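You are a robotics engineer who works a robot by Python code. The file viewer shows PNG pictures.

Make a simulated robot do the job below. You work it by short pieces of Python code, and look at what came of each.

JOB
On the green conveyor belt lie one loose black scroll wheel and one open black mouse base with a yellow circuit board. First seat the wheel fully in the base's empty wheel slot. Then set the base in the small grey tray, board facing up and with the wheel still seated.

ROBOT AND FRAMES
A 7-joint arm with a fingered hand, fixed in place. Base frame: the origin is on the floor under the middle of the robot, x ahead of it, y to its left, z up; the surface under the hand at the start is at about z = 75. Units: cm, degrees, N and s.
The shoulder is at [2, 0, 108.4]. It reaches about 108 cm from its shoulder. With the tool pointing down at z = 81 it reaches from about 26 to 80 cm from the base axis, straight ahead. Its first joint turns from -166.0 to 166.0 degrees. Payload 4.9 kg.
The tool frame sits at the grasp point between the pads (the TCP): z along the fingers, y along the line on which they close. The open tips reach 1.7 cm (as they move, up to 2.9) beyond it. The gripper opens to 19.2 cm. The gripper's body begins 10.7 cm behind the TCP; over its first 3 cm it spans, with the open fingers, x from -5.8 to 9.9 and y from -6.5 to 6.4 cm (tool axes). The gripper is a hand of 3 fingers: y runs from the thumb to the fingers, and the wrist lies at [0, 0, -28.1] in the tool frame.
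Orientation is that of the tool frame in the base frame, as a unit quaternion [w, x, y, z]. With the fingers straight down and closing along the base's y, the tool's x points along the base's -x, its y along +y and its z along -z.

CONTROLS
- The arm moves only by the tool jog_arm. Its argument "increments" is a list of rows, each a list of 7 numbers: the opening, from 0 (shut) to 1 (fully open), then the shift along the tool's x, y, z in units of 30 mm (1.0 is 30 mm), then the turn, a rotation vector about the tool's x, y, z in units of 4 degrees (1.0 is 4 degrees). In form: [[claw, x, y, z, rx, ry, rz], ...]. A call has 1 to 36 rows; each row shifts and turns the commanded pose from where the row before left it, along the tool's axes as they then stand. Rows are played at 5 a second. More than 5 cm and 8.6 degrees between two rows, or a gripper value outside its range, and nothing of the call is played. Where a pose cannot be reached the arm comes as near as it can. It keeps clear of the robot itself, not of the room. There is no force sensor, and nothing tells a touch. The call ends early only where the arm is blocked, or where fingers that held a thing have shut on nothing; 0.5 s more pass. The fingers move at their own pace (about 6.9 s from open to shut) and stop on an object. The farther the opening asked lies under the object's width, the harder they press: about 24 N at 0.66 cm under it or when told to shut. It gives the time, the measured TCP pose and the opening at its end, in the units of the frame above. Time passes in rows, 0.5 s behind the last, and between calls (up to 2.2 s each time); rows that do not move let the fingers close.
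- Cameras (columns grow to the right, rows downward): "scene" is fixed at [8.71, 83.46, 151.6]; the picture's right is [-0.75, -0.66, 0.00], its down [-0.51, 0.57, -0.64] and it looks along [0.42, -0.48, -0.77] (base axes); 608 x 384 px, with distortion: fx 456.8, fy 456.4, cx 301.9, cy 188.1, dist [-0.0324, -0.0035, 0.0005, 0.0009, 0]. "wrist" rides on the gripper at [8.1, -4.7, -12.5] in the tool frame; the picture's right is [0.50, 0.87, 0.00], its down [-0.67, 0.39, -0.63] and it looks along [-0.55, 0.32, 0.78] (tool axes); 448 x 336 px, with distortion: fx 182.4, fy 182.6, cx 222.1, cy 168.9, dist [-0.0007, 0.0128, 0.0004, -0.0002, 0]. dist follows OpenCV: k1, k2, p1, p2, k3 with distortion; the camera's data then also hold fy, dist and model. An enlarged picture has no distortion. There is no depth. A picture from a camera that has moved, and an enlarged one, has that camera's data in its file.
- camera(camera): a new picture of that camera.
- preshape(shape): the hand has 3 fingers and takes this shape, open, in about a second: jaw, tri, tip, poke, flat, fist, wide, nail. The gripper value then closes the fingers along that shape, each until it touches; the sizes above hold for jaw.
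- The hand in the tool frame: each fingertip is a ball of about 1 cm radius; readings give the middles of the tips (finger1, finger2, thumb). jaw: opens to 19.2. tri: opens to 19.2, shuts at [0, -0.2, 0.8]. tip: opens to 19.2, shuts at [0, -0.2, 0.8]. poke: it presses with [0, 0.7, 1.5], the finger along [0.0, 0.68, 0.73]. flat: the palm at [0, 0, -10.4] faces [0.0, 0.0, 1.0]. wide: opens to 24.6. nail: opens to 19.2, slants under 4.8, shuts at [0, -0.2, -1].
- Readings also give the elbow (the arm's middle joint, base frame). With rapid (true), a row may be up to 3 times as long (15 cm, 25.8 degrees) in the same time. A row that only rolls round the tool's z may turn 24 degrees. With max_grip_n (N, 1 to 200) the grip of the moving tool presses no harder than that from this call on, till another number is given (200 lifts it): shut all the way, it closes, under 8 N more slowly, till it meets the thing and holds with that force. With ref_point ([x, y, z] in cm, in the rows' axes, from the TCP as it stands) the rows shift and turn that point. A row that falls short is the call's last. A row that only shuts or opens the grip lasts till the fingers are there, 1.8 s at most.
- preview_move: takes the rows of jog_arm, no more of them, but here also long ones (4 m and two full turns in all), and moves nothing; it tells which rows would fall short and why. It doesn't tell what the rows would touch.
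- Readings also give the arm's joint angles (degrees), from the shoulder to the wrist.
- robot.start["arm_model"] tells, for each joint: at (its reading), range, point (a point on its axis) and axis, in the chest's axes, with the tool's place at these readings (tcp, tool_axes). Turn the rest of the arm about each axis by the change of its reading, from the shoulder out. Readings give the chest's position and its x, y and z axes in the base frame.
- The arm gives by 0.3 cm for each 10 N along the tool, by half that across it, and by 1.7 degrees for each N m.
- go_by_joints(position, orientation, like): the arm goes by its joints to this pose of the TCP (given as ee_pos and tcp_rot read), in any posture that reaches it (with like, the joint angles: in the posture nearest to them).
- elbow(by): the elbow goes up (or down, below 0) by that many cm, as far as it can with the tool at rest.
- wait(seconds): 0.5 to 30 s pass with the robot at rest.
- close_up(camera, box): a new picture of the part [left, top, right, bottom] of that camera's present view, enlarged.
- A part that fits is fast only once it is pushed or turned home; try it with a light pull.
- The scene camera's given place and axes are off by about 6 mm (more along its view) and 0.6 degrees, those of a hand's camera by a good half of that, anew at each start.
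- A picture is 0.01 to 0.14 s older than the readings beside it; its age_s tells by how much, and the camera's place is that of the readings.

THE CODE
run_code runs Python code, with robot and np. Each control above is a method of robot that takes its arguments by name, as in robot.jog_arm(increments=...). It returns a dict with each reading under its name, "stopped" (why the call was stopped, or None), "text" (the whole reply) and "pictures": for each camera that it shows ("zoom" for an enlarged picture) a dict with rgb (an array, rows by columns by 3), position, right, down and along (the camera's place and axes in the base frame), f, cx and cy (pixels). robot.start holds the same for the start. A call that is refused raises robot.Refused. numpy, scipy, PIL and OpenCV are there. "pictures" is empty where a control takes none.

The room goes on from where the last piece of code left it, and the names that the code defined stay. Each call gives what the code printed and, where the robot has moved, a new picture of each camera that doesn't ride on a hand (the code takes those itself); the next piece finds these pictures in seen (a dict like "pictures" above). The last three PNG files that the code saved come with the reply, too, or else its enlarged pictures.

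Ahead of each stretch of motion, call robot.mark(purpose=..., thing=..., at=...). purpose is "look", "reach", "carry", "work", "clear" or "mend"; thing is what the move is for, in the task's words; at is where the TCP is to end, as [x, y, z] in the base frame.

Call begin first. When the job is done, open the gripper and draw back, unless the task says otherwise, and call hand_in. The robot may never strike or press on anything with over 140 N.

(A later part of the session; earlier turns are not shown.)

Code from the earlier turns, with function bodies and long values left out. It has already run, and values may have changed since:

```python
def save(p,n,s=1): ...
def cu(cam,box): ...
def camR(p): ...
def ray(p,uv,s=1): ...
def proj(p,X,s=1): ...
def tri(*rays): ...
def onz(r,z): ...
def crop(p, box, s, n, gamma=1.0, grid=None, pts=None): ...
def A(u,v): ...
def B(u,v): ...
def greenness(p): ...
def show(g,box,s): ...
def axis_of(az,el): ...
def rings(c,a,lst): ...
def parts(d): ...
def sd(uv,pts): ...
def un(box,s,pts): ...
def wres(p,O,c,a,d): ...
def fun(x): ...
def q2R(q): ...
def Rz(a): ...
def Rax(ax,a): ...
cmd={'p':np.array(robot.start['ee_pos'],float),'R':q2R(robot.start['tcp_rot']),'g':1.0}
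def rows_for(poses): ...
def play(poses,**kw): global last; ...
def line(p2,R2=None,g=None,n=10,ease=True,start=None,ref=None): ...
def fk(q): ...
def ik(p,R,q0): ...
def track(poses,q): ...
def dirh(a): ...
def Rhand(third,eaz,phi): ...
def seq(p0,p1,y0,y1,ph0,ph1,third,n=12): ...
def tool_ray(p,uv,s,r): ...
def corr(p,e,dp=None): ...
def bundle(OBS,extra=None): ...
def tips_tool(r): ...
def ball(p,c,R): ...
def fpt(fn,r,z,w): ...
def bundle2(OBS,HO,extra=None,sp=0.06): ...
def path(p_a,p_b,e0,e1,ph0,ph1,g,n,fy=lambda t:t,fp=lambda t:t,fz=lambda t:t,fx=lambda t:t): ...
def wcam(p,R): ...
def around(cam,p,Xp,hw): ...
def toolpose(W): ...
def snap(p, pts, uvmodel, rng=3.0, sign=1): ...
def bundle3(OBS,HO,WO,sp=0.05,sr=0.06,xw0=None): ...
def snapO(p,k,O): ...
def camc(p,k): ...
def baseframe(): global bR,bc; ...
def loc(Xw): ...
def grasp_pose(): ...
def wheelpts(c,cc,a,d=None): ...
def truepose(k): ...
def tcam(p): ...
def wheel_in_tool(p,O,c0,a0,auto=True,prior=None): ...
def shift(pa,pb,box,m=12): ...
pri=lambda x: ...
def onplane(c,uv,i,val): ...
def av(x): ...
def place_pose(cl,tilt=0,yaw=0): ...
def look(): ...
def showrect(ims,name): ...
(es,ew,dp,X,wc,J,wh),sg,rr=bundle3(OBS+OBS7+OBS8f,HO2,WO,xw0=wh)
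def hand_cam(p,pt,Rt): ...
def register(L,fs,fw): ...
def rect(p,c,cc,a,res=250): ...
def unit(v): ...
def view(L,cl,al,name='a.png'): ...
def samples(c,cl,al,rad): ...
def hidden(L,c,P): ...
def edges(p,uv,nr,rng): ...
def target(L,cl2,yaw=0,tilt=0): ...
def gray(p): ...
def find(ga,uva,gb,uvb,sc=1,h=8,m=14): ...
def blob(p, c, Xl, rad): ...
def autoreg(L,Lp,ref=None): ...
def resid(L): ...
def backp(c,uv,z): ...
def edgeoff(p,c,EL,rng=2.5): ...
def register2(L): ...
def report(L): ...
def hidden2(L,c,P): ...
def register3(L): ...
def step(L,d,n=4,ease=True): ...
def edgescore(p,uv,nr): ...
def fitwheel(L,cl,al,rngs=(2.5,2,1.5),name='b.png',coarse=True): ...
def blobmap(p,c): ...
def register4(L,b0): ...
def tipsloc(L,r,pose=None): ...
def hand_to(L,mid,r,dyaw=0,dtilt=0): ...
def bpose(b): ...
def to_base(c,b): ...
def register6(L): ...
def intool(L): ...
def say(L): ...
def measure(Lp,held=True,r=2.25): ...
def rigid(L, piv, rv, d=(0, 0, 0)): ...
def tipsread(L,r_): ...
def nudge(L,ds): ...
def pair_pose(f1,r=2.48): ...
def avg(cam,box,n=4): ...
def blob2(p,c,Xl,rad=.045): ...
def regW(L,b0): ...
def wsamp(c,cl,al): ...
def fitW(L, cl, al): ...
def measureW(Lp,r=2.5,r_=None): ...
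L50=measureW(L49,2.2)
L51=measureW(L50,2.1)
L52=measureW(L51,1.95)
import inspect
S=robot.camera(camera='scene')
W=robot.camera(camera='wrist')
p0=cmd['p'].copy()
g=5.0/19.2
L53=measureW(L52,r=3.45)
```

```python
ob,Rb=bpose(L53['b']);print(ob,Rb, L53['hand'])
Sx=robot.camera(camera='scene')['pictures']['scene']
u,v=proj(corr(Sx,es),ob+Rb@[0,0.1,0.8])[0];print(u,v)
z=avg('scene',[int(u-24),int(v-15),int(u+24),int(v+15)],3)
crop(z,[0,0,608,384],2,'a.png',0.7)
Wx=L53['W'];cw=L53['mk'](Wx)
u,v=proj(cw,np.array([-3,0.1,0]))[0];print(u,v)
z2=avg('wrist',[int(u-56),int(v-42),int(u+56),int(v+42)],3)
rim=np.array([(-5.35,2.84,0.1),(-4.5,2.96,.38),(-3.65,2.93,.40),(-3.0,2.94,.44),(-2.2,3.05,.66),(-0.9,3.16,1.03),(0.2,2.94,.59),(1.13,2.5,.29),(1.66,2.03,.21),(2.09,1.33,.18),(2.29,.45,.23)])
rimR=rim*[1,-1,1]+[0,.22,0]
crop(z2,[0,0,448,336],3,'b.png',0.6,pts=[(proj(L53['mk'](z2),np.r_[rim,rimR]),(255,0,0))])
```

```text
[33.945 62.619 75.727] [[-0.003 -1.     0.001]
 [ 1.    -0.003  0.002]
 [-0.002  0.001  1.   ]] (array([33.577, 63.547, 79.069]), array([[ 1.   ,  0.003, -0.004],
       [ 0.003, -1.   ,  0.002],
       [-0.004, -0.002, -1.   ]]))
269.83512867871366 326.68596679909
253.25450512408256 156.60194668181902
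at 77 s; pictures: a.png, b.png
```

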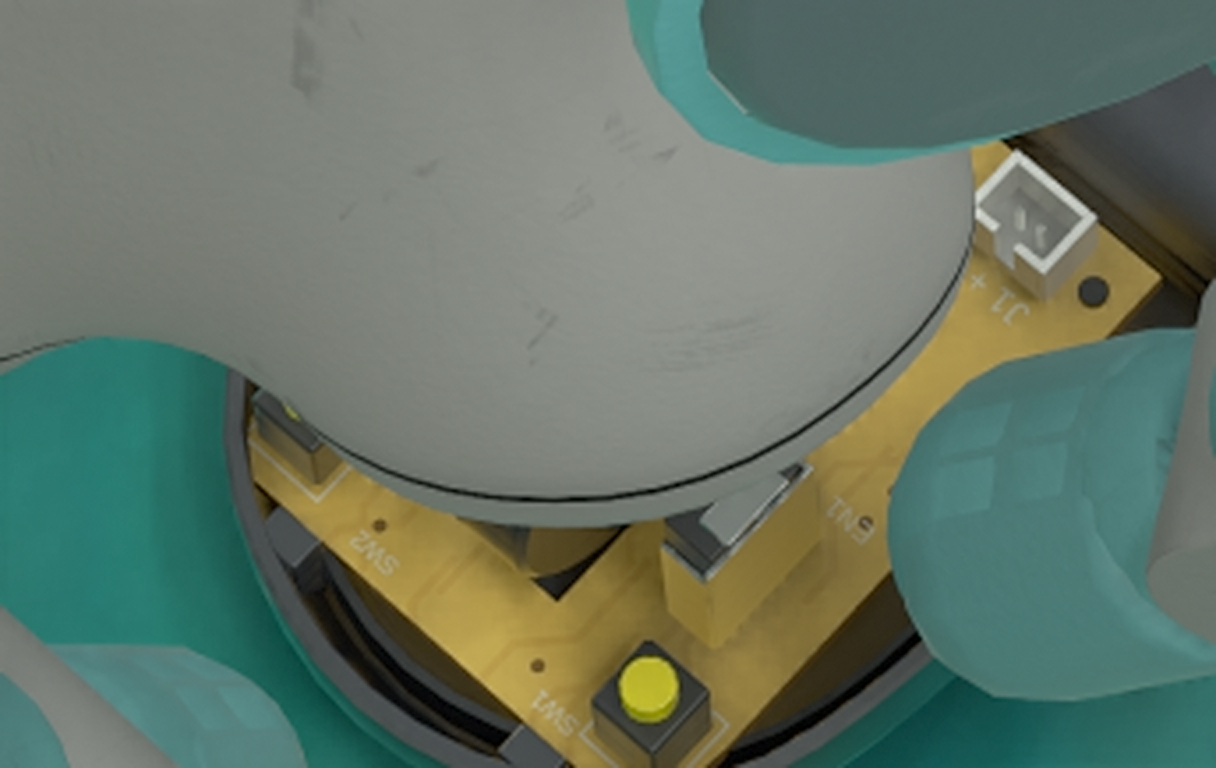

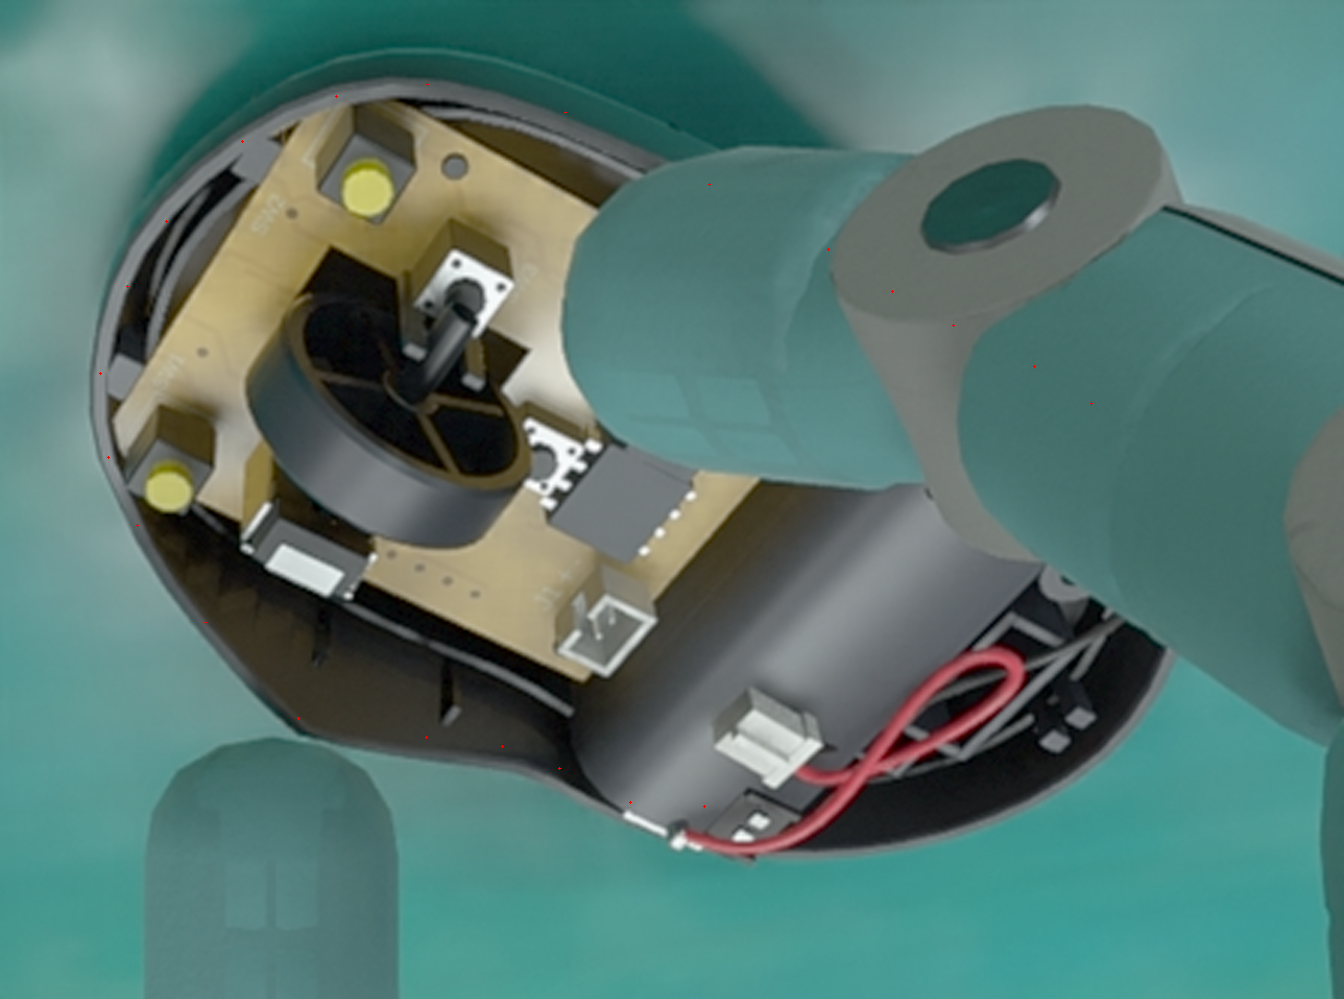

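```python
ob,Rb=bpose(L53['b'])
tgt=ob+Rb@[-1.1,0.11,0]
d=tgt-L53['hand'][0]
p0=cmd['p'].copy();p1=np.array([p0[0]+d[0],p0[1]+d[1],77.08]);print(p1)
robot.mark(purpose='reach',thing='mouse base',at=[float(x) for x in p1])
ss=lambda t:(lambda u:3*u*u-2*u**3)(np.clip(t,0,1))
g=8.6/19.2;N=12;poses=[]
for i in range(1,N+1):
    a=ss(i/8);b=ss((i-4)/8)
    poses.append((np.r_[p0[:2]+(p1-p0)[:2]*a,p0[2]+(p1[2]-p0[2])*b],cmd['R'],g))
r=play(poses)
Wx=robot.camera(camera='wrist')['pictures']['wrist']
z2=avg('wrist',[140,90,332,234],2);crop(z2,[0,0,448,336],3,'b.png',0.7)
print(toolpose(Wx))
```

```text
[33.949 61.739 77.08 ]
clock: 80.0
ee_pos: [33.92, 61.75, 76.94]
tcp_rot: [0.002, 1.0, 0.001, 0.0]
finger_gap: 8.58
shape: jaw
fingertips: [[4.46, 2.73, 0.81], [-4.59, 2.66, 0.89], [0.04, -5.29, 0.87]]
joint angles: [-68.4, 49.9, 14.1, 59.1, -0.1, 57.1, 158.4]
elbow: [13.44, 29.24, 124.54]
joints allow a turn about the tool's z of: [10.0, -330.0]
chest position: [0.16, -0.05, 108.51]
chest axes: [[1.0, 0.0004, -0.0009], [-0.0004, 1.0, 0.001], [0.0009, -0.001, 1.0]]
stopped None err [-0.029  0.011 -0.14 ] [-0.229  0.     0.246]
(array([33.855, 61.639, 76.768]), array([[ 1.   ,  0.001, -0.002],
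       [ 0.001, -1.   , -0.001],
       [-0.002,  0.001, -1.   ]]))
at 80 s; pictures: scene, b.png
```

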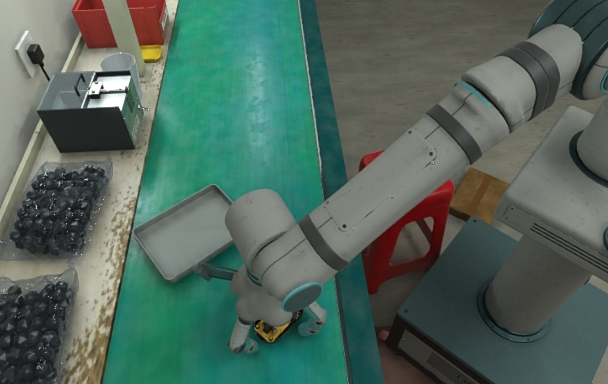

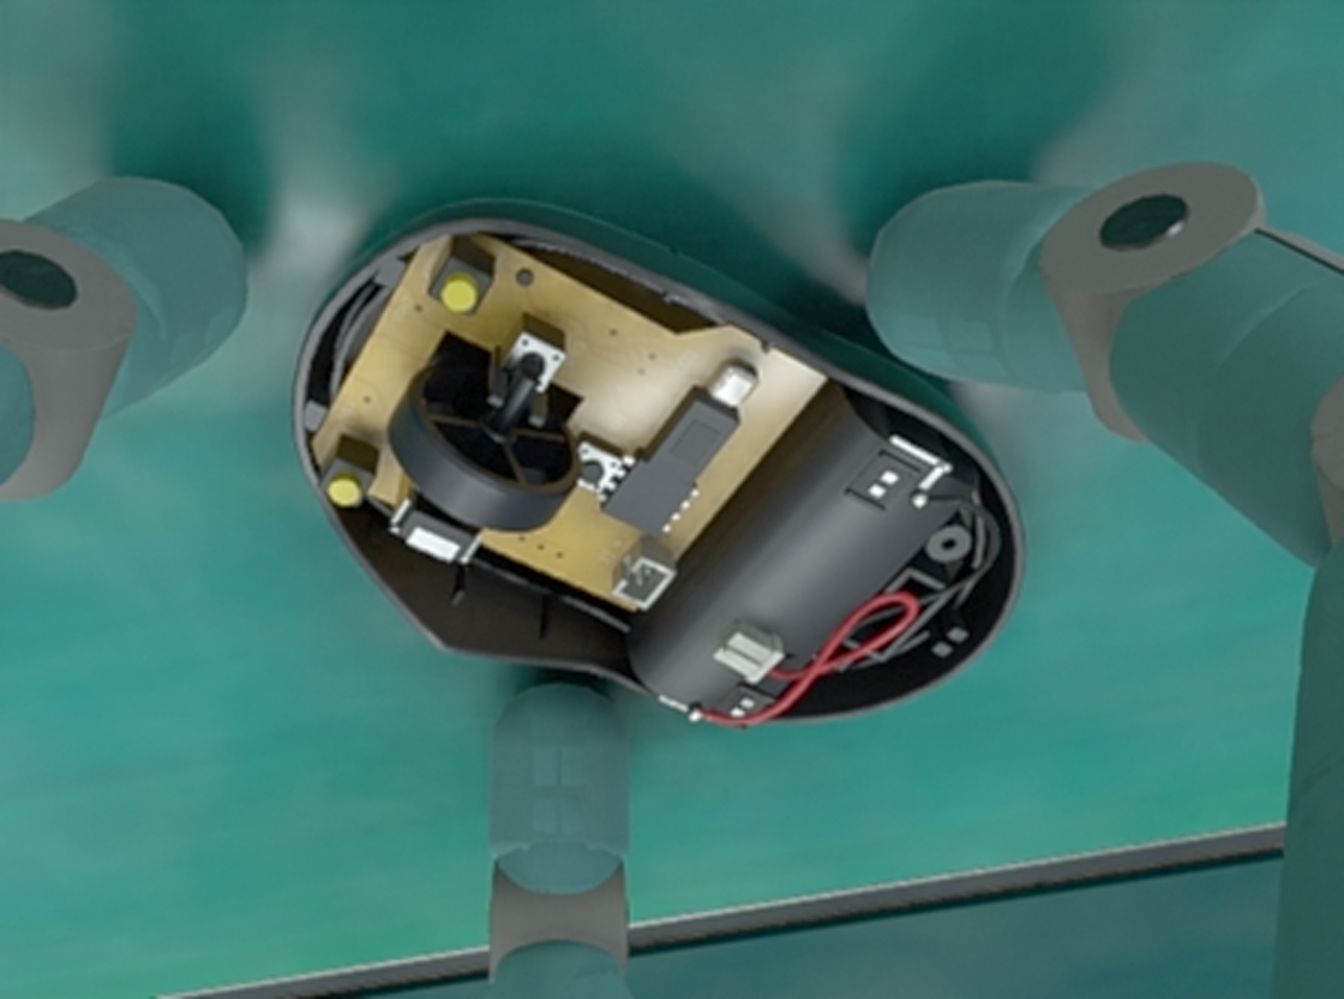

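```python
def measureW2(Lp,r,b=None):
    L={'W':robot.camera(camera='wrist')['pictures']['wrist'],'r':r}
    b=Lp['b'] if b is None else b
    pt,Rt=toolpose(L['W']);u,v=proj(to_base(hand_cam(L['W'],pt,Rt),b),np.array([0,0,.5]))[0].round().astype(int);u=int(u);v=int(v)
    L['w']=avg('wrist',[u-32,v-24,u+32,v+24],2);L['wf']=avg('wrist',[u-48,v-36,u+48,v+36],1)
    regW(L,b);fitW(L,Lp['cl'],Lp['al'])
    ob,Rb=bpose(L['b']);L['tips']=(L['hand'][0]+tips_tool(r)@L['hand'][1].T-ob)@Rb;print('tips',L['tips'].round(2).tolist(),'hand',L['hand'][0])
    return L
L54=measureW2(L53,5.27)
Sx=robot.camera(camera='scene')['pictures']['scene']
z=avg('scene',[230,295,326,355],3);crop(z,[0,0,608,380],2,'b.png',0.7)
```

```text
base [ 0.014  1.161  9.608 -0.17   0.063  0.164] rms 0.69 14
centre [-0.009  0.164  0.815] yaw,tilt [-0.179 -0.94 ] TIP [-0.005  1.509  0.793] med 0.62
tips [[-3.7, -4.34, 0.44], [-3.69, 4.79, 0.45], [4.21, 0.21, 0.46]] hand [33.855 61.639 76.768]
at 80 s; pictures: a.png, b.png
```

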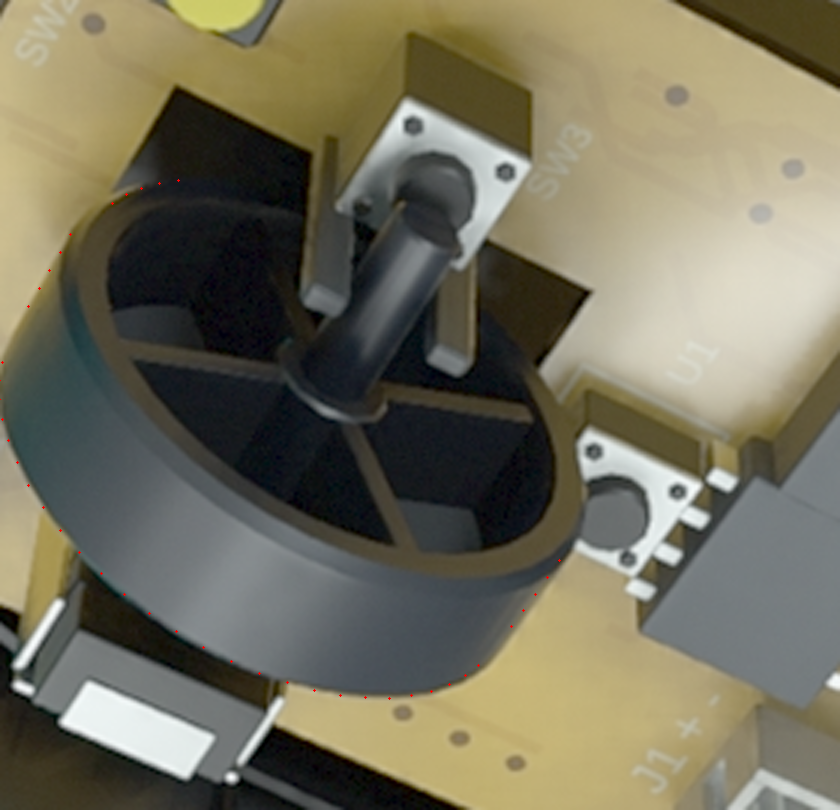

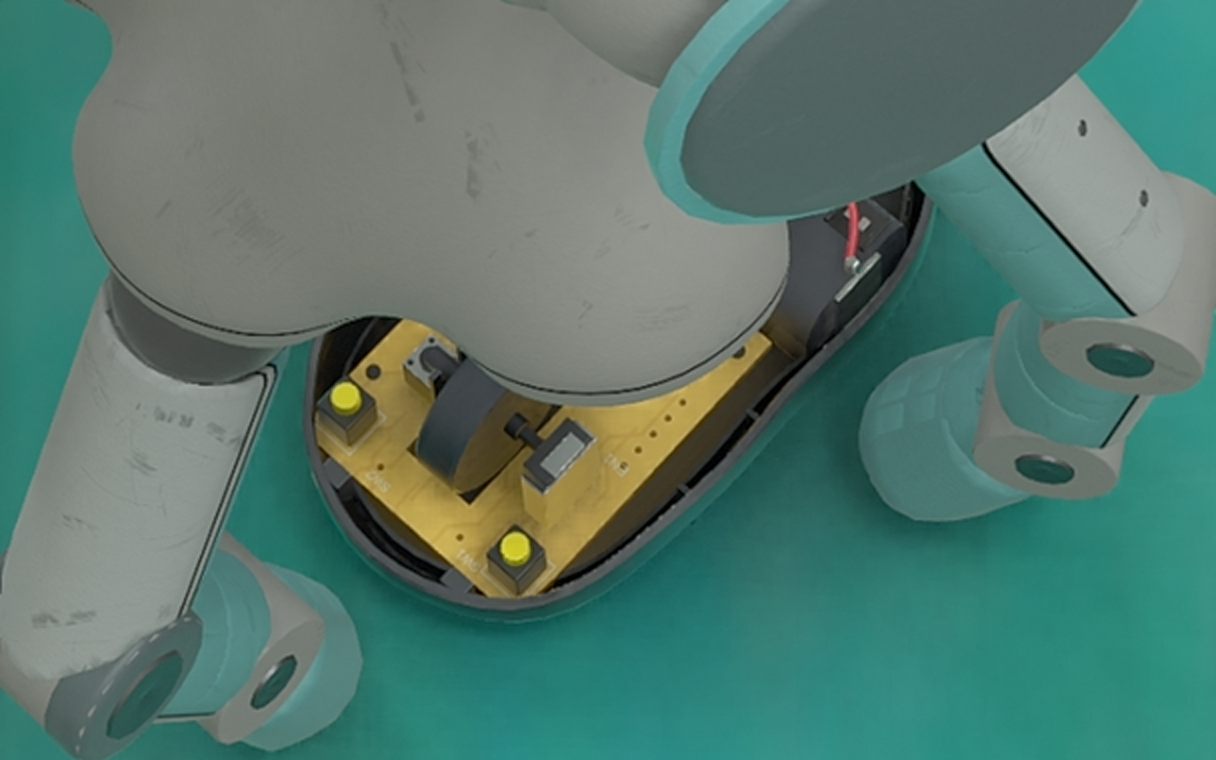

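```python
z=avg('scene',[257,321,281,336],6);q=dict(z);q['rgb']=q['rgb']*1.5;crop(q,[0,0,608,380],2,'b.png',0.7)
```

```text
at 80 s; pictures: b.png
```

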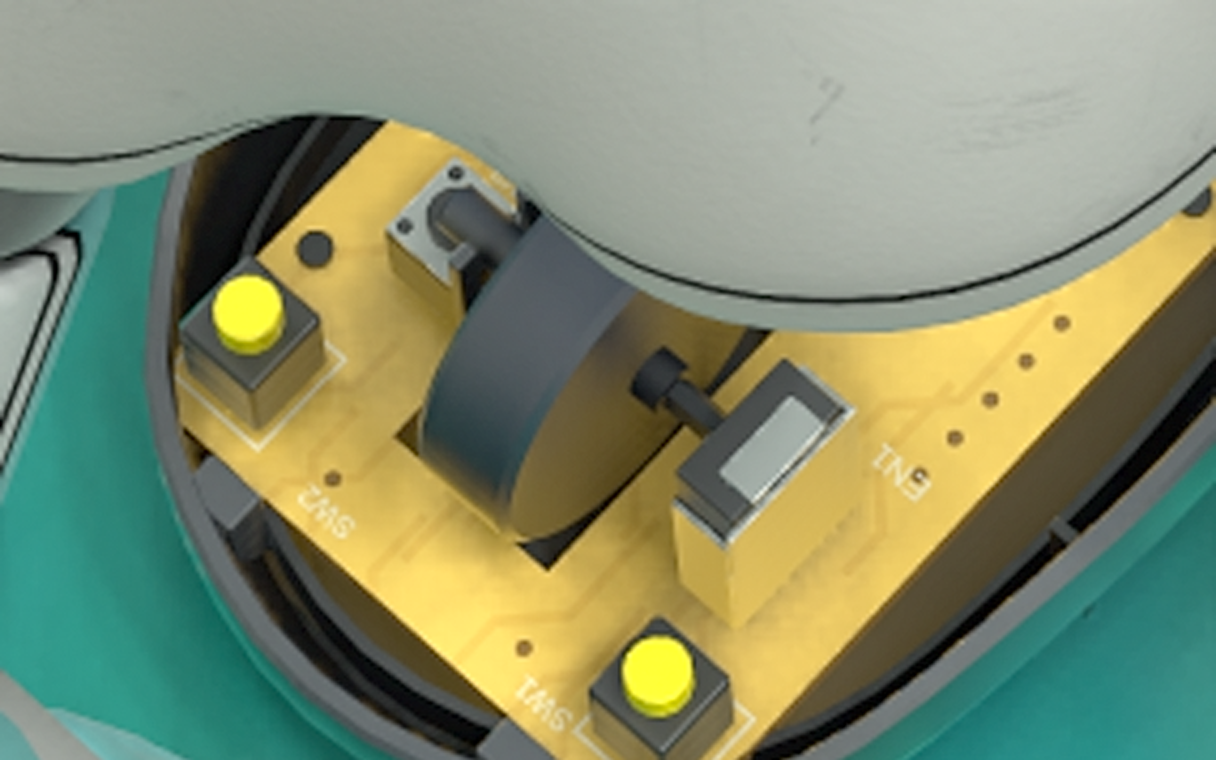

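```python
p0=cmd['p'].copy();g=5.6/19.2
p1=p0+[0.08,0,-0.10]
r=play([((p0+p1)/2,cmd['R'],g),(p1,cmd['R'],g),(p1,cmd['R'],g),(p1,cmd['R'],g),(p1,cmd['R'],g)],max_grip_n=5)
L55=measureW2(L54,r['finger_gap']/2+.95)
z2=avg('wrist',[140,90,332,234],2);crop(z2,[0,0,448,336],3,'b.png',0.7)
```

```text
clock: 81.6
ee_pos: [33.95, 61.8, 76.91]
tcp_rot: [0.0, 1.0, 0.001, 0.0]
finger_gap: 6.48
shape: jaw
fingertips: [[3.66, 2.25, 0.66], [-3.69, 2.13, 0.7], [-0.02, -4.13, 0.77]]
joint angles: [-68.4, 49.8, 14.2, 59.2, 0.0, 56.8, 158.3]
elbow: [13.44, 29.24, 124.54]
joints allow a turn about the tool's z of: [10.0, -330.0]
chest position: [0.16, -0.05, 108.51]
chest axes: [[1.0, 0.0004, -0.0009], [-0.0004, 1.0, 0.001], [0.0009, -0.001, 1.0]]
stopped None err [-0.079  0.061 -0.07 ] [0.    0.    0.246]
base [-0.069  1.22   8.365  0.042  0.263  0.566] rms 0.79 14
centre [-0.012  0.162  0.814] yaw,tilt [-0.081 -1.007] TIP [-0.01   1.507  0.79 ] med 0.72
tips [[-2.86, -3.54, 0.38], [-3.01, 3.71, 0.36], [3.35, 0.21, 0.46]] hand [33.858 61.787 76.934]
at 82 s; pictures: scene, a.png, b.png
```

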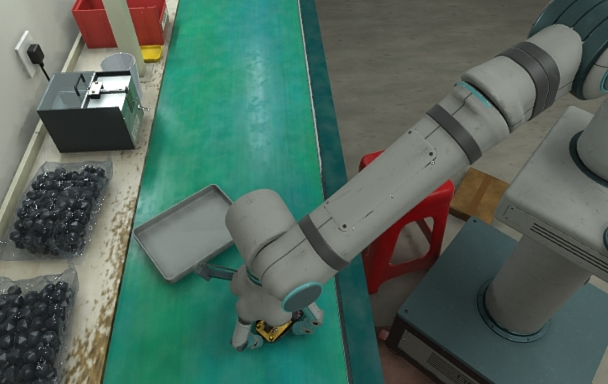

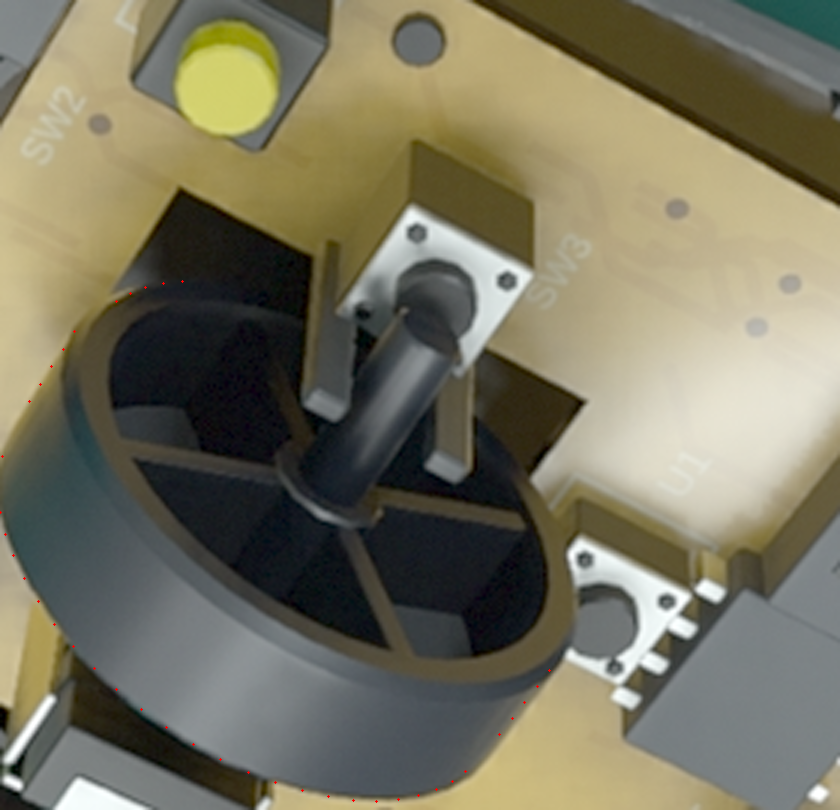

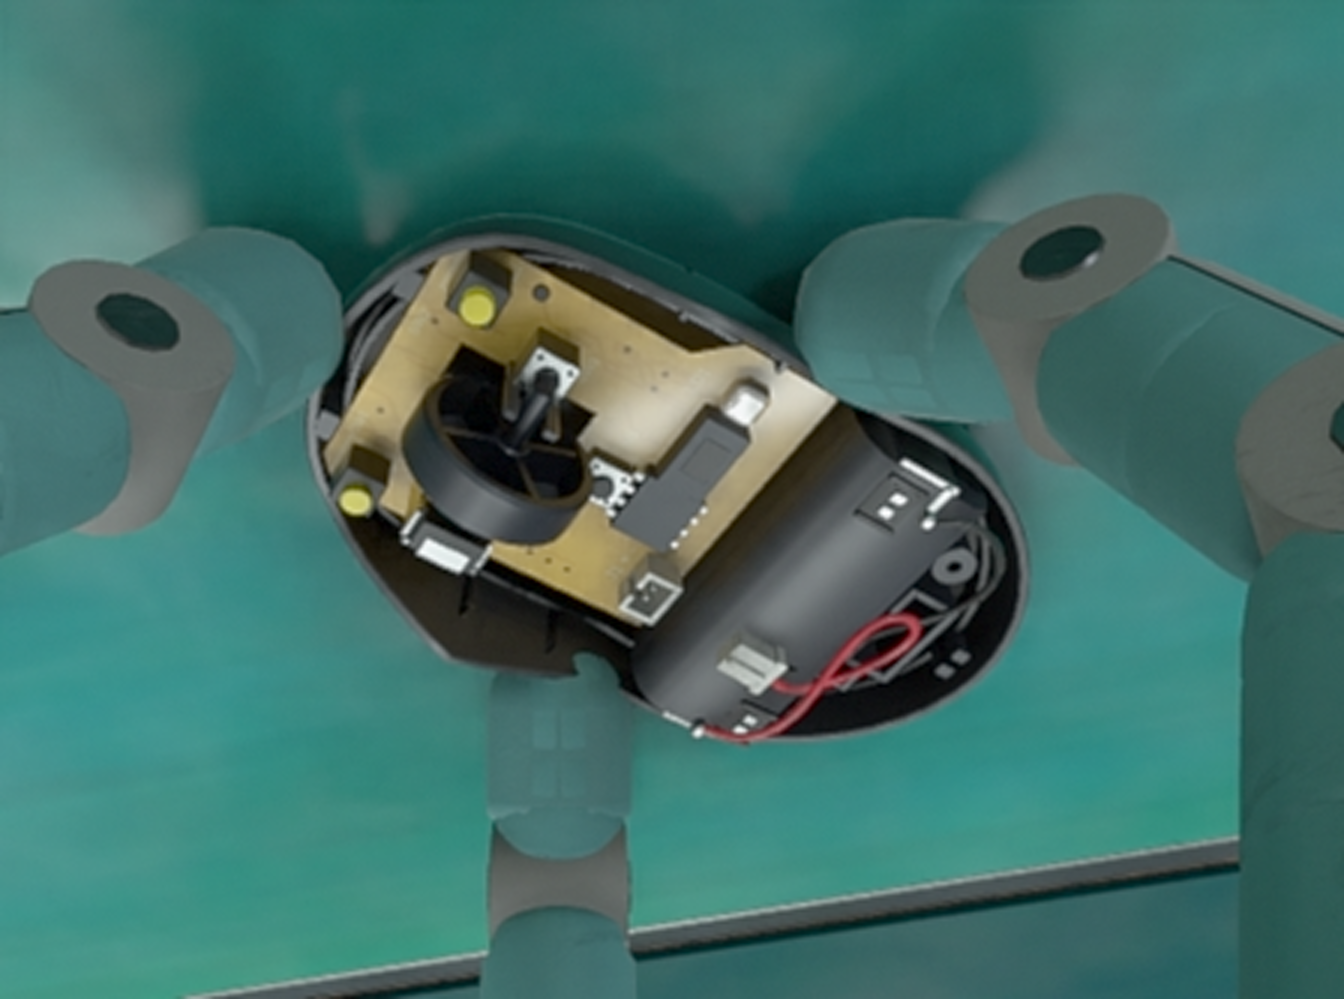

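```python
tc=np.array([59.55,57.85]);ta=np.array([np.cos(np.radians(81)),np.sin(np.radians(81))])
pt_=np.r_[tc+1.0*ta,77.2]
robot.mark(purpose='carry',thing='mouse base with the wheel seated',at=[float(x) for x in pt_])
p0=cmd['p'].copy();pg=p0.copy()
r=play([(p0+[0,0,dz],cmd['R'],cmd['g']) for dz in(0.15,0.5,1.0,1.5,1.8)])
b=L55['b'].copy();b[3]+=1.7
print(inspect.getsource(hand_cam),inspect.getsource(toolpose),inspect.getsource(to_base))
z3=avg('wrist',[140,90,332,234],2);crop(z3,[0,0,448,336],3,'b.png',0.7)
Sx=robot.camera(camera='scene')['pictures']['scene']
z=avg('scene',[120,175,280,290],2)
tr=np.array([(64.9,47.4,77.1),(51.2,49.5,77.1),(54.05,68.25,77.1),(68.05,66.2,77.1),(*tc,75.2)])
crop(z,[0,0,z['rgb'].shape[1],z['rgb'].shape[0]],2,'a.png',0.9,pts=[(proj(corr(z,es),tr),(255,0,0))])
```

```text
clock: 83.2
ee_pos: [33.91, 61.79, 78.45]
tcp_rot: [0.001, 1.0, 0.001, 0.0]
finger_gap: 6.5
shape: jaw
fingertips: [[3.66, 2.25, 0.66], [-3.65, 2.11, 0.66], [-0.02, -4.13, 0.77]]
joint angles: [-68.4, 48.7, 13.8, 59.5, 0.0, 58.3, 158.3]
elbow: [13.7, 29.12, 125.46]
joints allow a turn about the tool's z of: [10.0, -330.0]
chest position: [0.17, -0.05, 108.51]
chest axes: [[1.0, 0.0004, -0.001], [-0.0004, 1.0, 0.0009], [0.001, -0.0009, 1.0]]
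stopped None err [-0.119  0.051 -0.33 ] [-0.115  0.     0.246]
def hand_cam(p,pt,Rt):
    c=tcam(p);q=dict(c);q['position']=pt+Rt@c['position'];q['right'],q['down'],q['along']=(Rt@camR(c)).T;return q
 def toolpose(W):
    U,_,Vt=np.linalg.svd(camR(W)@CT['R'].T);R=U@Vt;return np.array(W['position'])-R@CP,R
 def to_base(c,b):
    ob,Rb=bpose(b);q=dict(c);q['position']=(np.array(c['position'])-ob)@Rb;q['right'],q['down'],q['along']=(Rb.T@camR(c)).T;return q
at 83 s; pictures: scene, b.png, a.png
```

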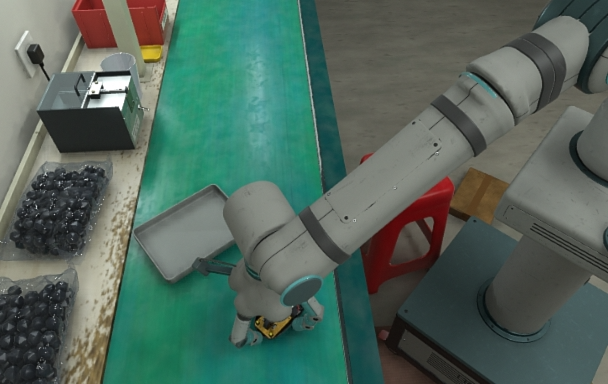

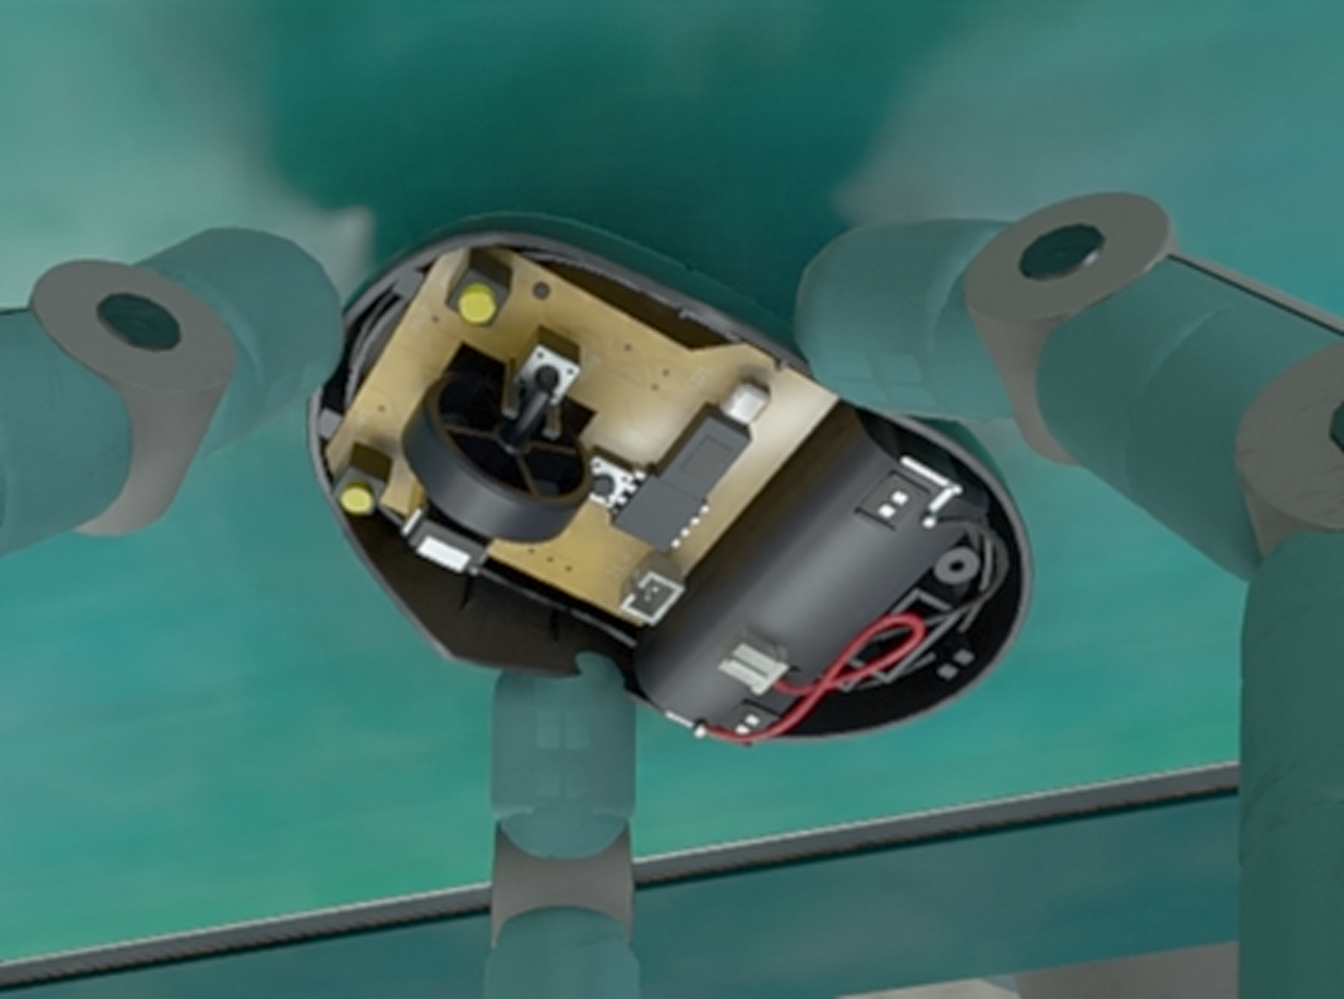

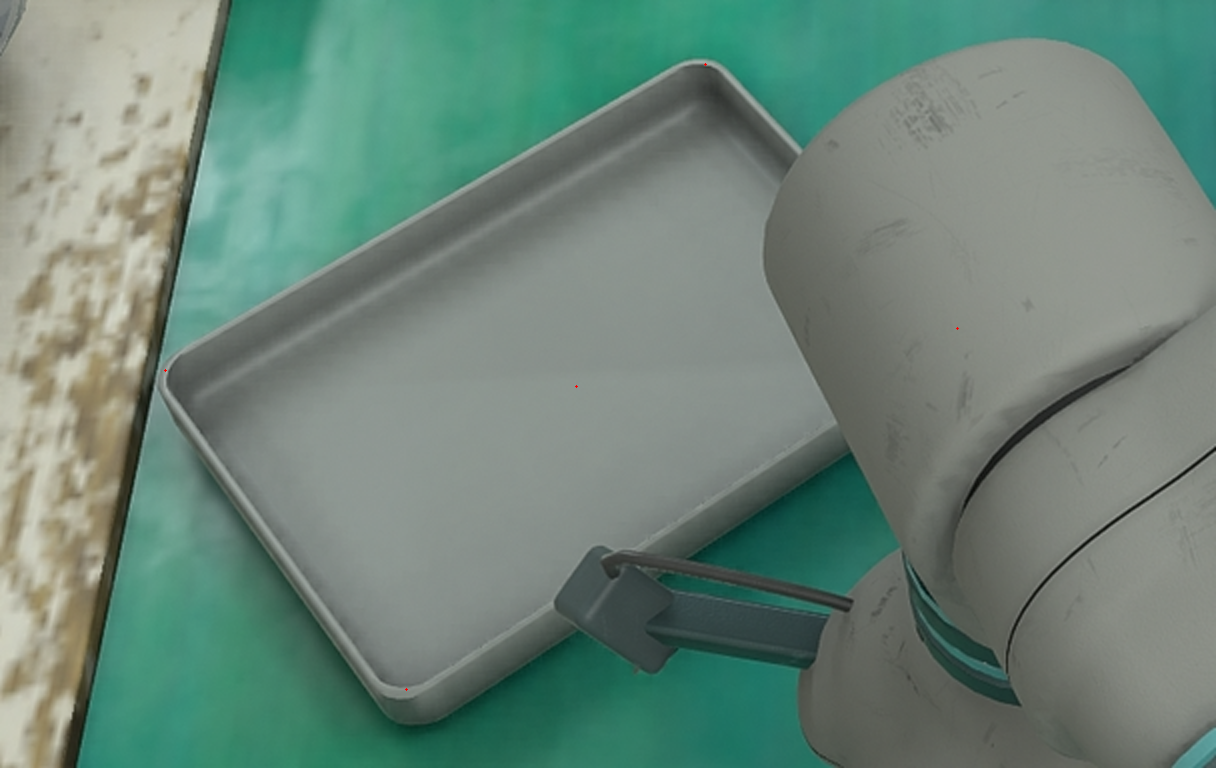

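```python
print(robot.start['arm_model'])
tb=np.array([ta[1],-ta[0]])
for a,b_,yaw in [(1,0,-8),(-1.5,-1,-8),(-2,-2,-8),(-3,-2,-8),(-4,-2,-8)]:
    p=np.r_[tc+a*ta+b_*tb,77.3]
    rr=robot.preview_move(increments=rows_for([(p+[0,0,4],Rz(yaw)@cmd['R'],cmd['g']),(p,Rz(yaw)@cmd['R'],cmd['g'])]))
    print(a,b_,p,np.linalg.norm(p[:2]-[2,0]).round(1),rr['text'])
```

```text
{'at': [-54.11, 9.07, 13.11, 93.99, 0.0, 63.83, -35.91], 'range': [[-164.0, 164.0], [-84.0, 118.0], [-26.0, 95.0], [2.0, 147.0], [-164.0, 164.0], [-115.0, 115.0], [-172.0, 172.0]], 'point': [[1.91, 0.09, -17.6], [1.89, 0.11, -0.25], [3.54, 2.44, 17.61], [9.68, 10.96, 32.86], [17.8, 22.17, 30.46], [38.41, 38.99, 17.84], [38.42, 38.98, 10.84]], 'axis': [[0.001, -0.001, -1.0], [-0.8101, 0.5862, -0.0014], [-0.8101, 0.5862, -0.0014], [-0.8101, 0.5862, -0.0014], [0.5266, 0.7267, -0.4412], [-0.8102, 0.5862, -0.0015], [0.0011, -0.001, -1.0]], 'slides': [False, False, False, False, False, False, False], 'tcp': [38.44, 38.96, -10.28], 'tool_axes': [[-1.0, -0.0004, -0.0011], [-0.0004, 1.0, -0.001], [0.0011, -0.001, -1.0]]}
1 0 [59.706 58.838 77.3  ] 82.4 would fall short: row 1, 2 (row 1: the arm is stretched; short by 5.2 cm and 1.0 degrees; no clear posture reaches the last pose from here; it does with the tool turned by [30.0, -4.0, 0.0] degrees about the base axes)
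fingertips at the last pose, as now bent (base frame): [[63.0, 56.2, 76.4], [55.6, 57.3, 76.4], [60.2, 63.0, 76.3]]
-1.5 -1 [58.328 56.525 77.3  ] 79.8 would fall short: row 1, 2 (row 1: the arm is stretched; short by 0.8 cm and 0.0 degrees; no clear posture reaches the last pose from here; it does with the tool turned by [15.0, -2.0, 0.0] degrees about the base axes)
fingertips at the last pose, as now bent (base frame): [[61.6, 53.9, 76.4], [54.3, 54.9, 76.4], [58.8, 60.7, 76.3]]
-2 -2 [57.262 56.187 77.3  ] 78.8 every row is in reach
fingertips at the last pose, as now bent (base frame): [[60.5, 53.6, 76.4], [53.2, 54.6, 76.4], [57.7, 60.3, 76.3]]
-3 -2 [57.105 55.2   77.3  ] 78.0 every row is in reach
fingertips at the last pose, as now bent (base frame): [[60.4, 52.6, 76.4], [53.0, 53.6, 76.4], [57.6, 59.3, 76.3]]
-4 -2 [56.949 54.212 77.3  ] 77.2 every row is in reach
fingertips at the last pose, as now bent (base frame): [[60.2, 51.6, 76.4], [52.9, 52.6, 76.4], [57.4, 58.3, 76.3]]
at 83 s; pictures: scene
```

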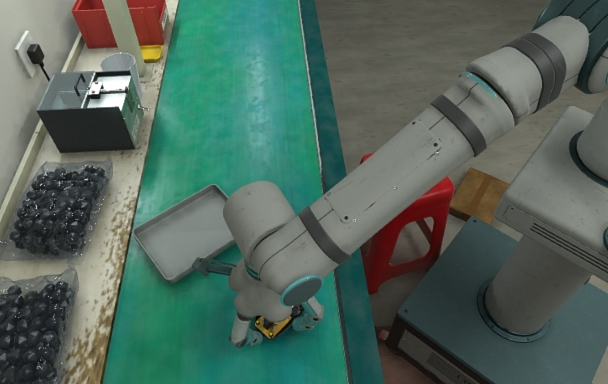

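```python
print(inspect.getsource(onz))
cz=corr(z,es)
E={'far':[(200,342),(440,204),(670,73)],'left':[(175,415),(270,541),(370,671)],'near':[(440,679),(700,507),(825,424)],'right':[(730,78),(795,147)]}
for k,v in E.items():
    P=np.array([onz(cz,(u+.5)/2-.5,(w+.5)/2-.5,77.1) if onz.__code__.co_argcount==4 else onz(cz,((u+.5)/2-.5,(w+.5)/2-.5),77.1) for u,w in v]).reshape(-1,3)
    print(k,((P[:,:2]-tc)@np.array([ta,tb]).T).round(2).tolist())
out=np.r_[rim[:,:2],rimR[:,:2],[(-5.3+2.9*np.cos(t),.11+2.8*np.sin(t)) for t in np.radians(np.arange(90,271,15))]]-[-0.9,.11]
def clear(a,b_,az,r=4.95):
    th=np.radians(az);f=np.array([np.cos(th),np.sin(th)]);l=np.array([-f[1],f[0]]);M=np.array([ta,tb]).T
    B=(out[:,:1]*f+out[:,1:]*l)@M+[a,b_]
    F=[]
    for d in(0,120,240):
        t=th+np.radians(d);e=np.array([np.cos(t),np.sin(t)]);n=np.array([-e[1],e[0]])
        F+=[(r+.8+1.4*np.cos(s))*e+1.0*np.sin(s)*n for s in np.linspace(0,6.28,24)]
    F=np.array(F)@M+[a,b_]
    return min(([8.8,6.3]-abs(B)).min(),([9.55,7.05]-abs(F)).min())
for reach in(77.5,78.2):
  for az in range(80,271,10):
    best=max((clear(a,b_,az),a,b_) for a in np.arange(-6,1,.2) for b_ in np.arange(-3,2,.2) if np.linalg.norm(tc+a*ta+b_*tb-[2,0])<=reach)
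    print(reach,az,np.round(best,2))
```

```text
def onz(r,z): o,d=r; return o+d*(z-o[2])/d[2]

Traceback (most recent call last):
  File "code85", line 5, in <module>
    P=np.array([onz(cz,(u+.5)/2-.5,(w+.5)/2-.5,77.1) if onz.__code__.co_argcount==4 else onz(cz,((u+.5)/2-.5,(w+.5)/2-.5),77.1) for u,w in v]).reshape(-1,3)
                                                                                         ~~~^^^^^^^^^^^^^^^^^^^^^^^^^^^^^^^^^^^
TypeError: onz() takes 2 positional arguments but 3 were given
at 83 s; pictures: none, as the robot has not moved
```

```python
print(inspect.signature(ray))
rr_=lambda c,u,w: ray(c,u,w) if ray.__code__.co_argcount==3 else ray(c,(u,w))
for k,v in E.items():
    P=np.array([onz(rr_(cz,(u+.5)/2-.5,(w+.5)/2-.5),77.1) for u,w in v]).reshape(-1,3)
    print(k,((P[:,:2]-tc)@np.array([ta,tb]).T).round(2).tolist())
out=np.r_[rim[:,:2],rimR[:,:2],[(-5.3+2.9*np.cos(t),.11+2.8*np.sin(t)) for t in np.radians(np.arange(90,271,15))]]-[-0.9,.11]
def clear(a,b_,az,r=4.95):
    th=np.radians(az);f=np.array([np.cos(th),np.sin(th)]);l=np.array([-f[1],f[0]]);M=np.array([ta,tb]).T
    B=(out[:,:1]*f+out[:,1:]*l)@M+[a,b_]
    F=[];s=np.linspace(0,6.28,24)[:,None]
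    for d in(0,120,240):
        t=th+np.radians(d);e=np.array([np.cos(t),np.sin(t)]);n=np.array([-e[1],e[0]])
        F.append((r+.8+1.4*np.cos(s))*e+1.0*np.sin(s)*n)
    F=np.vstack(F)@M+[a,b_]
    return min(([8.8,6.3]-abs(B)).min(),([9.55,7.05]-abs(F)).min())
for reach in(77.5,78.2):
  for az in range(80,271,10):
    best=max((clear(a,b_,az),a,b_) for a in np.arange(-6,1,.2) for b_ in np.arange(-3,2,.2) if np.linalg.norm(tc+a*ta+b_*tb-[2,0])<=reach)
    print(reach,az,np.round(best,2))
```

```text
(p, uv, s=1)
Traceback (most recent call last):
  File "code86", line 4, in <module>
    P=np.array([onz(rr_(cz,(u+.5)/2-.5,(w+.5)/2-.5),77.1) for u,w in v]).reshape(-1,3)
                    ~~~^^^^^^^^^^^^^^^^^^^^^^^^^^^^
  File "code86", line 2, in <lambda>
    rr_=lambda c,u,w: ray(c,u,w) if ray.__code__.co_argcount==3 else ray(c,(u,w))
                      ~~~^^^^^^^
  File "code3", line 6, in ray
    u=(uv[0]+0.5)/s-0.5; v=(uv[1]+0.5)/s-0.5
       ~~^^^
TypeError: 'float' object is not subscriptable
at 83 s; pictures: none, as the robot has not moved
```

```python
for k,v in E.items():
    P=np.array([onz(ray(cz,(u,w),2),77.1) for u,w in v]).reshape(-1,3)
    print(k,((P[:,:2]-tc)@np.array([ta,tb]).T).round(2).tolist())
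out=np.r_[rim[:,:2],rimR[:,:2],[(-5.3+2.9*np.cos(t),.11+2.8*np.sin(t)) for t in np.radians(np.arange(90,271,15))]]-[-0.9,.11]
def clear(a,b_,az,r=4.95):
    th=np.radians(az);f=np.array([np.cos(th),np.sin(th)]);l=np.array([-f[1],f[0]]);M=np.array([ta,tb]).T
    B=(out[:,:1]*f+out[:,1:]*l)@M+[a,b_]
    F=[];s=np.linspace(0,6.28,24)[:,None]
    for d in(0,120,240):
        t=th+np.radians(d);e=np.array([np.cos(t),np.sin(t)]);n=np.array([-e[1],e[0]])
        F.append((r+.8+1.4*np.cos(s))*e+1.0*np.sin(s)*n)
    F=np.vstack(F)@M+[a,b_]
    return min(([8.8,6.3]-abs(B)).min(),([9.55,7.05]-abs(F)).min())
for reach in(77.5,78.2):
  for az in range(80,271,10):
    best=max((clear(a,b_,az),a,b_) for a in np.arange(-6,1,.2) for b_ in np.arange(-3,2,.2) if np.linalg.norm(tc+a*ta+b_*tb-[2,0])<=reach)
    print(reach,az,np.round(best,2))
```

```text
far [[8.29, 7.35], [0.06, 7.36], [-8.4, 7.32]]
left [[10.1, 5.41], [10.01, -0.33], [9.89, -5.93]]
near [[8.52, -7.4], [-0.09, -7.3], [-4.5, -7.25]]
right [[-9.78, 5.88], [-9.77, 2.12]]
77.5 80 [-1.89 -3.2  -2.6 ]
77.5 90 [-1.63 -3.2  -2.6 ]
77.5 100 [-1.24 -3.   -3.  ]
77.5 110 [-0.92 -3.   -3.  ]
77.5 120 [-0.66 -3.2  -2.6 ]
77.5 130 [-0.93 -3.4  -2.4 ]
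77.5 140 [-1.37 -3.6  -2.2 ]
77.5 150 [-1.47 -3.8  -1.8 ]
77.5 160 [-1.45 -4.2  -1.4 ]
77.5 170 [-1.19 -4.4  -1.  ]
77.5 180 [-0.81 -4.6  -0.8 ]
77.5 190 [-0.35 -4.8  -0.6 ]
77.5 200 [ 0.11 -4.8  -0.6 ]
77.5 210 [ 0.32 -4.4  -1.  ]
77.5 220 [ 0.17 -3.8  -1.8 ]
77.5 230 [ 0.13 -3.2  -2.6 ]
77.5 240 [-0.37 -3.2  -2.6 ]
77.5 250 [-0.93 -3.4  -2.4 ]
77.5 260 [-1.37 -3.6  -2.2 ]
77.5 270 [-1.47 -3.8  -1.8 ]
78.2 80 [-1.3 -2.8 -2. ]
78.2 90 [-1.08 -2.6  -2.4 ]
78.2 100 [-0.64 -2.4  -2.6 ]
78.2 110 [-0.12 -2.2  -2.8 ]
78.2 120 [-0.14 -2.6  -2.4 ]
78.2 130 [-0.47 -3.   -1.8 ]
78.2 140 [-0.8 -3.2 -1.4]
78.2 150 [-0.91 -3.4  -1.2 ]
78.2 160 [-0.97 -3.6  -1.  ]
78.2 170 [-0.7 -3.8 -0.6]
78.2 180 [-0.53 -4.   -0.4 ]
78.2 190 [-0.34 -4.   -0.4 ]
78.2 200 [ 0.11 -3.8  -0.6 ]
78.2 210 [ 0.64 -3.8  -0.6 ]
78.2 220 [ 0.7 -3.2 -1.4]
78.2 230 [ 0.57 -2.6  -2.4 ]
78.2 240 [ 0.03 -2.8  -2.  ]
78.2 250 [-0.47 -3.   -1.8 ]
78.2 260 [-0.8 -3.2 -1.4]
78.2 270 [-0.91 -3.4  -1.2 ]
at 83 s; pictures: none, as the robot has not moved
```

```python
pT=np.r_[tc-3.7*ta-1.1*tb,77.25];print(pT,np.linalg.norm(pT[:2]-[2,0]),clear(-3.7,-1.1,215))
p0=cmd['p'].copy();R0=cmd['R'].copy();N=25;poses=[]
for i in range(1,N+1):
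    t=i/N;s=ss(t)
    zz=p0[2]+(82.0-p0[2])*ss(t/0.42)-(82.0-80.0)*ss((t-0.68)/0.32)
    poses.append((np.r_[p0[:2]+(pT-p0)[:2]*s,zz],Rz(125*s)@R0,cmd['g']))
pv=robot.preview_move(increments=rows_for(poses+[(pT,poses[-1][1],cmd['g'])]));print(pv['text'])
assert 'every row is in reach' in pv['text']
robot.mark(purpose='carry',thing='mouse base with the wheel seated, to the grey tray',at=[float(x) for x in pT])
r=play(poses)
Wx=robot.camera(camera='wrist')['pictures']['wrist']
rimT=np.array([np.r_[tc+a*ta+b*tb,77.1] for a,b in [(a,s*7.33) for a in np.arange(-8.5,8.6,.5) for s in(-1,1)]+[(a,b) for b in np.arange(-6,6.1,.5) for a in(-9.78,10.0)]])
crop(Wx,[0,0,448,336],3,'b.png',0.8,pts=[(proj(corr(Wx,ew),rimT),(255,0,0))])
z=avg('scene',[120,175,280,290],2)
crop(z,[0,0,z['rgb'].shape[1],z['rgb'].shape[0]],2,'a.png',0.8)
```

```text
[57.885 54.368 77.25 ] 77.96757624943118 0.5921985707472261
every row is in reach
fingertips at the last pose, as now bent (base frame): [[57.5, 58.7, 76.3], [61.7, 52.7, 76.4], [54.4, 52.1, 76.2]]
clock: 88.6
ee_pos: [57.86, 54.47, 79.63]
tcp_rot: [-0.001, 0.464, 0.886, 0.0]
finger_gap: 6.52
shape: jaw
fingertips: [[3.66, 2.25, 0.66], [-3.74, 2.19, 0.8], [0.0, -4.15, 0.73]]
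joint angles: [-49.4, 74.5, 0.3, 29.5, 0.0, 75.7, 14.8]
elbow: [25.28, 27.36, 113.87]
joints allow a turn about the tool's z of: [150.0, -180.0]
chest position: [0.17, -0.05, 108.51]
chest axes: [[1.0, 0.0004, -0.001], [-0.0004, 1.0, 0.001], [0.001, -0.001, 1.0]]
stopped None err [-0.025  0.102 -0.37 ] [ 0.053  0.102 -0.151]
at 89 s; pictures: scene, b.png, a.png
```

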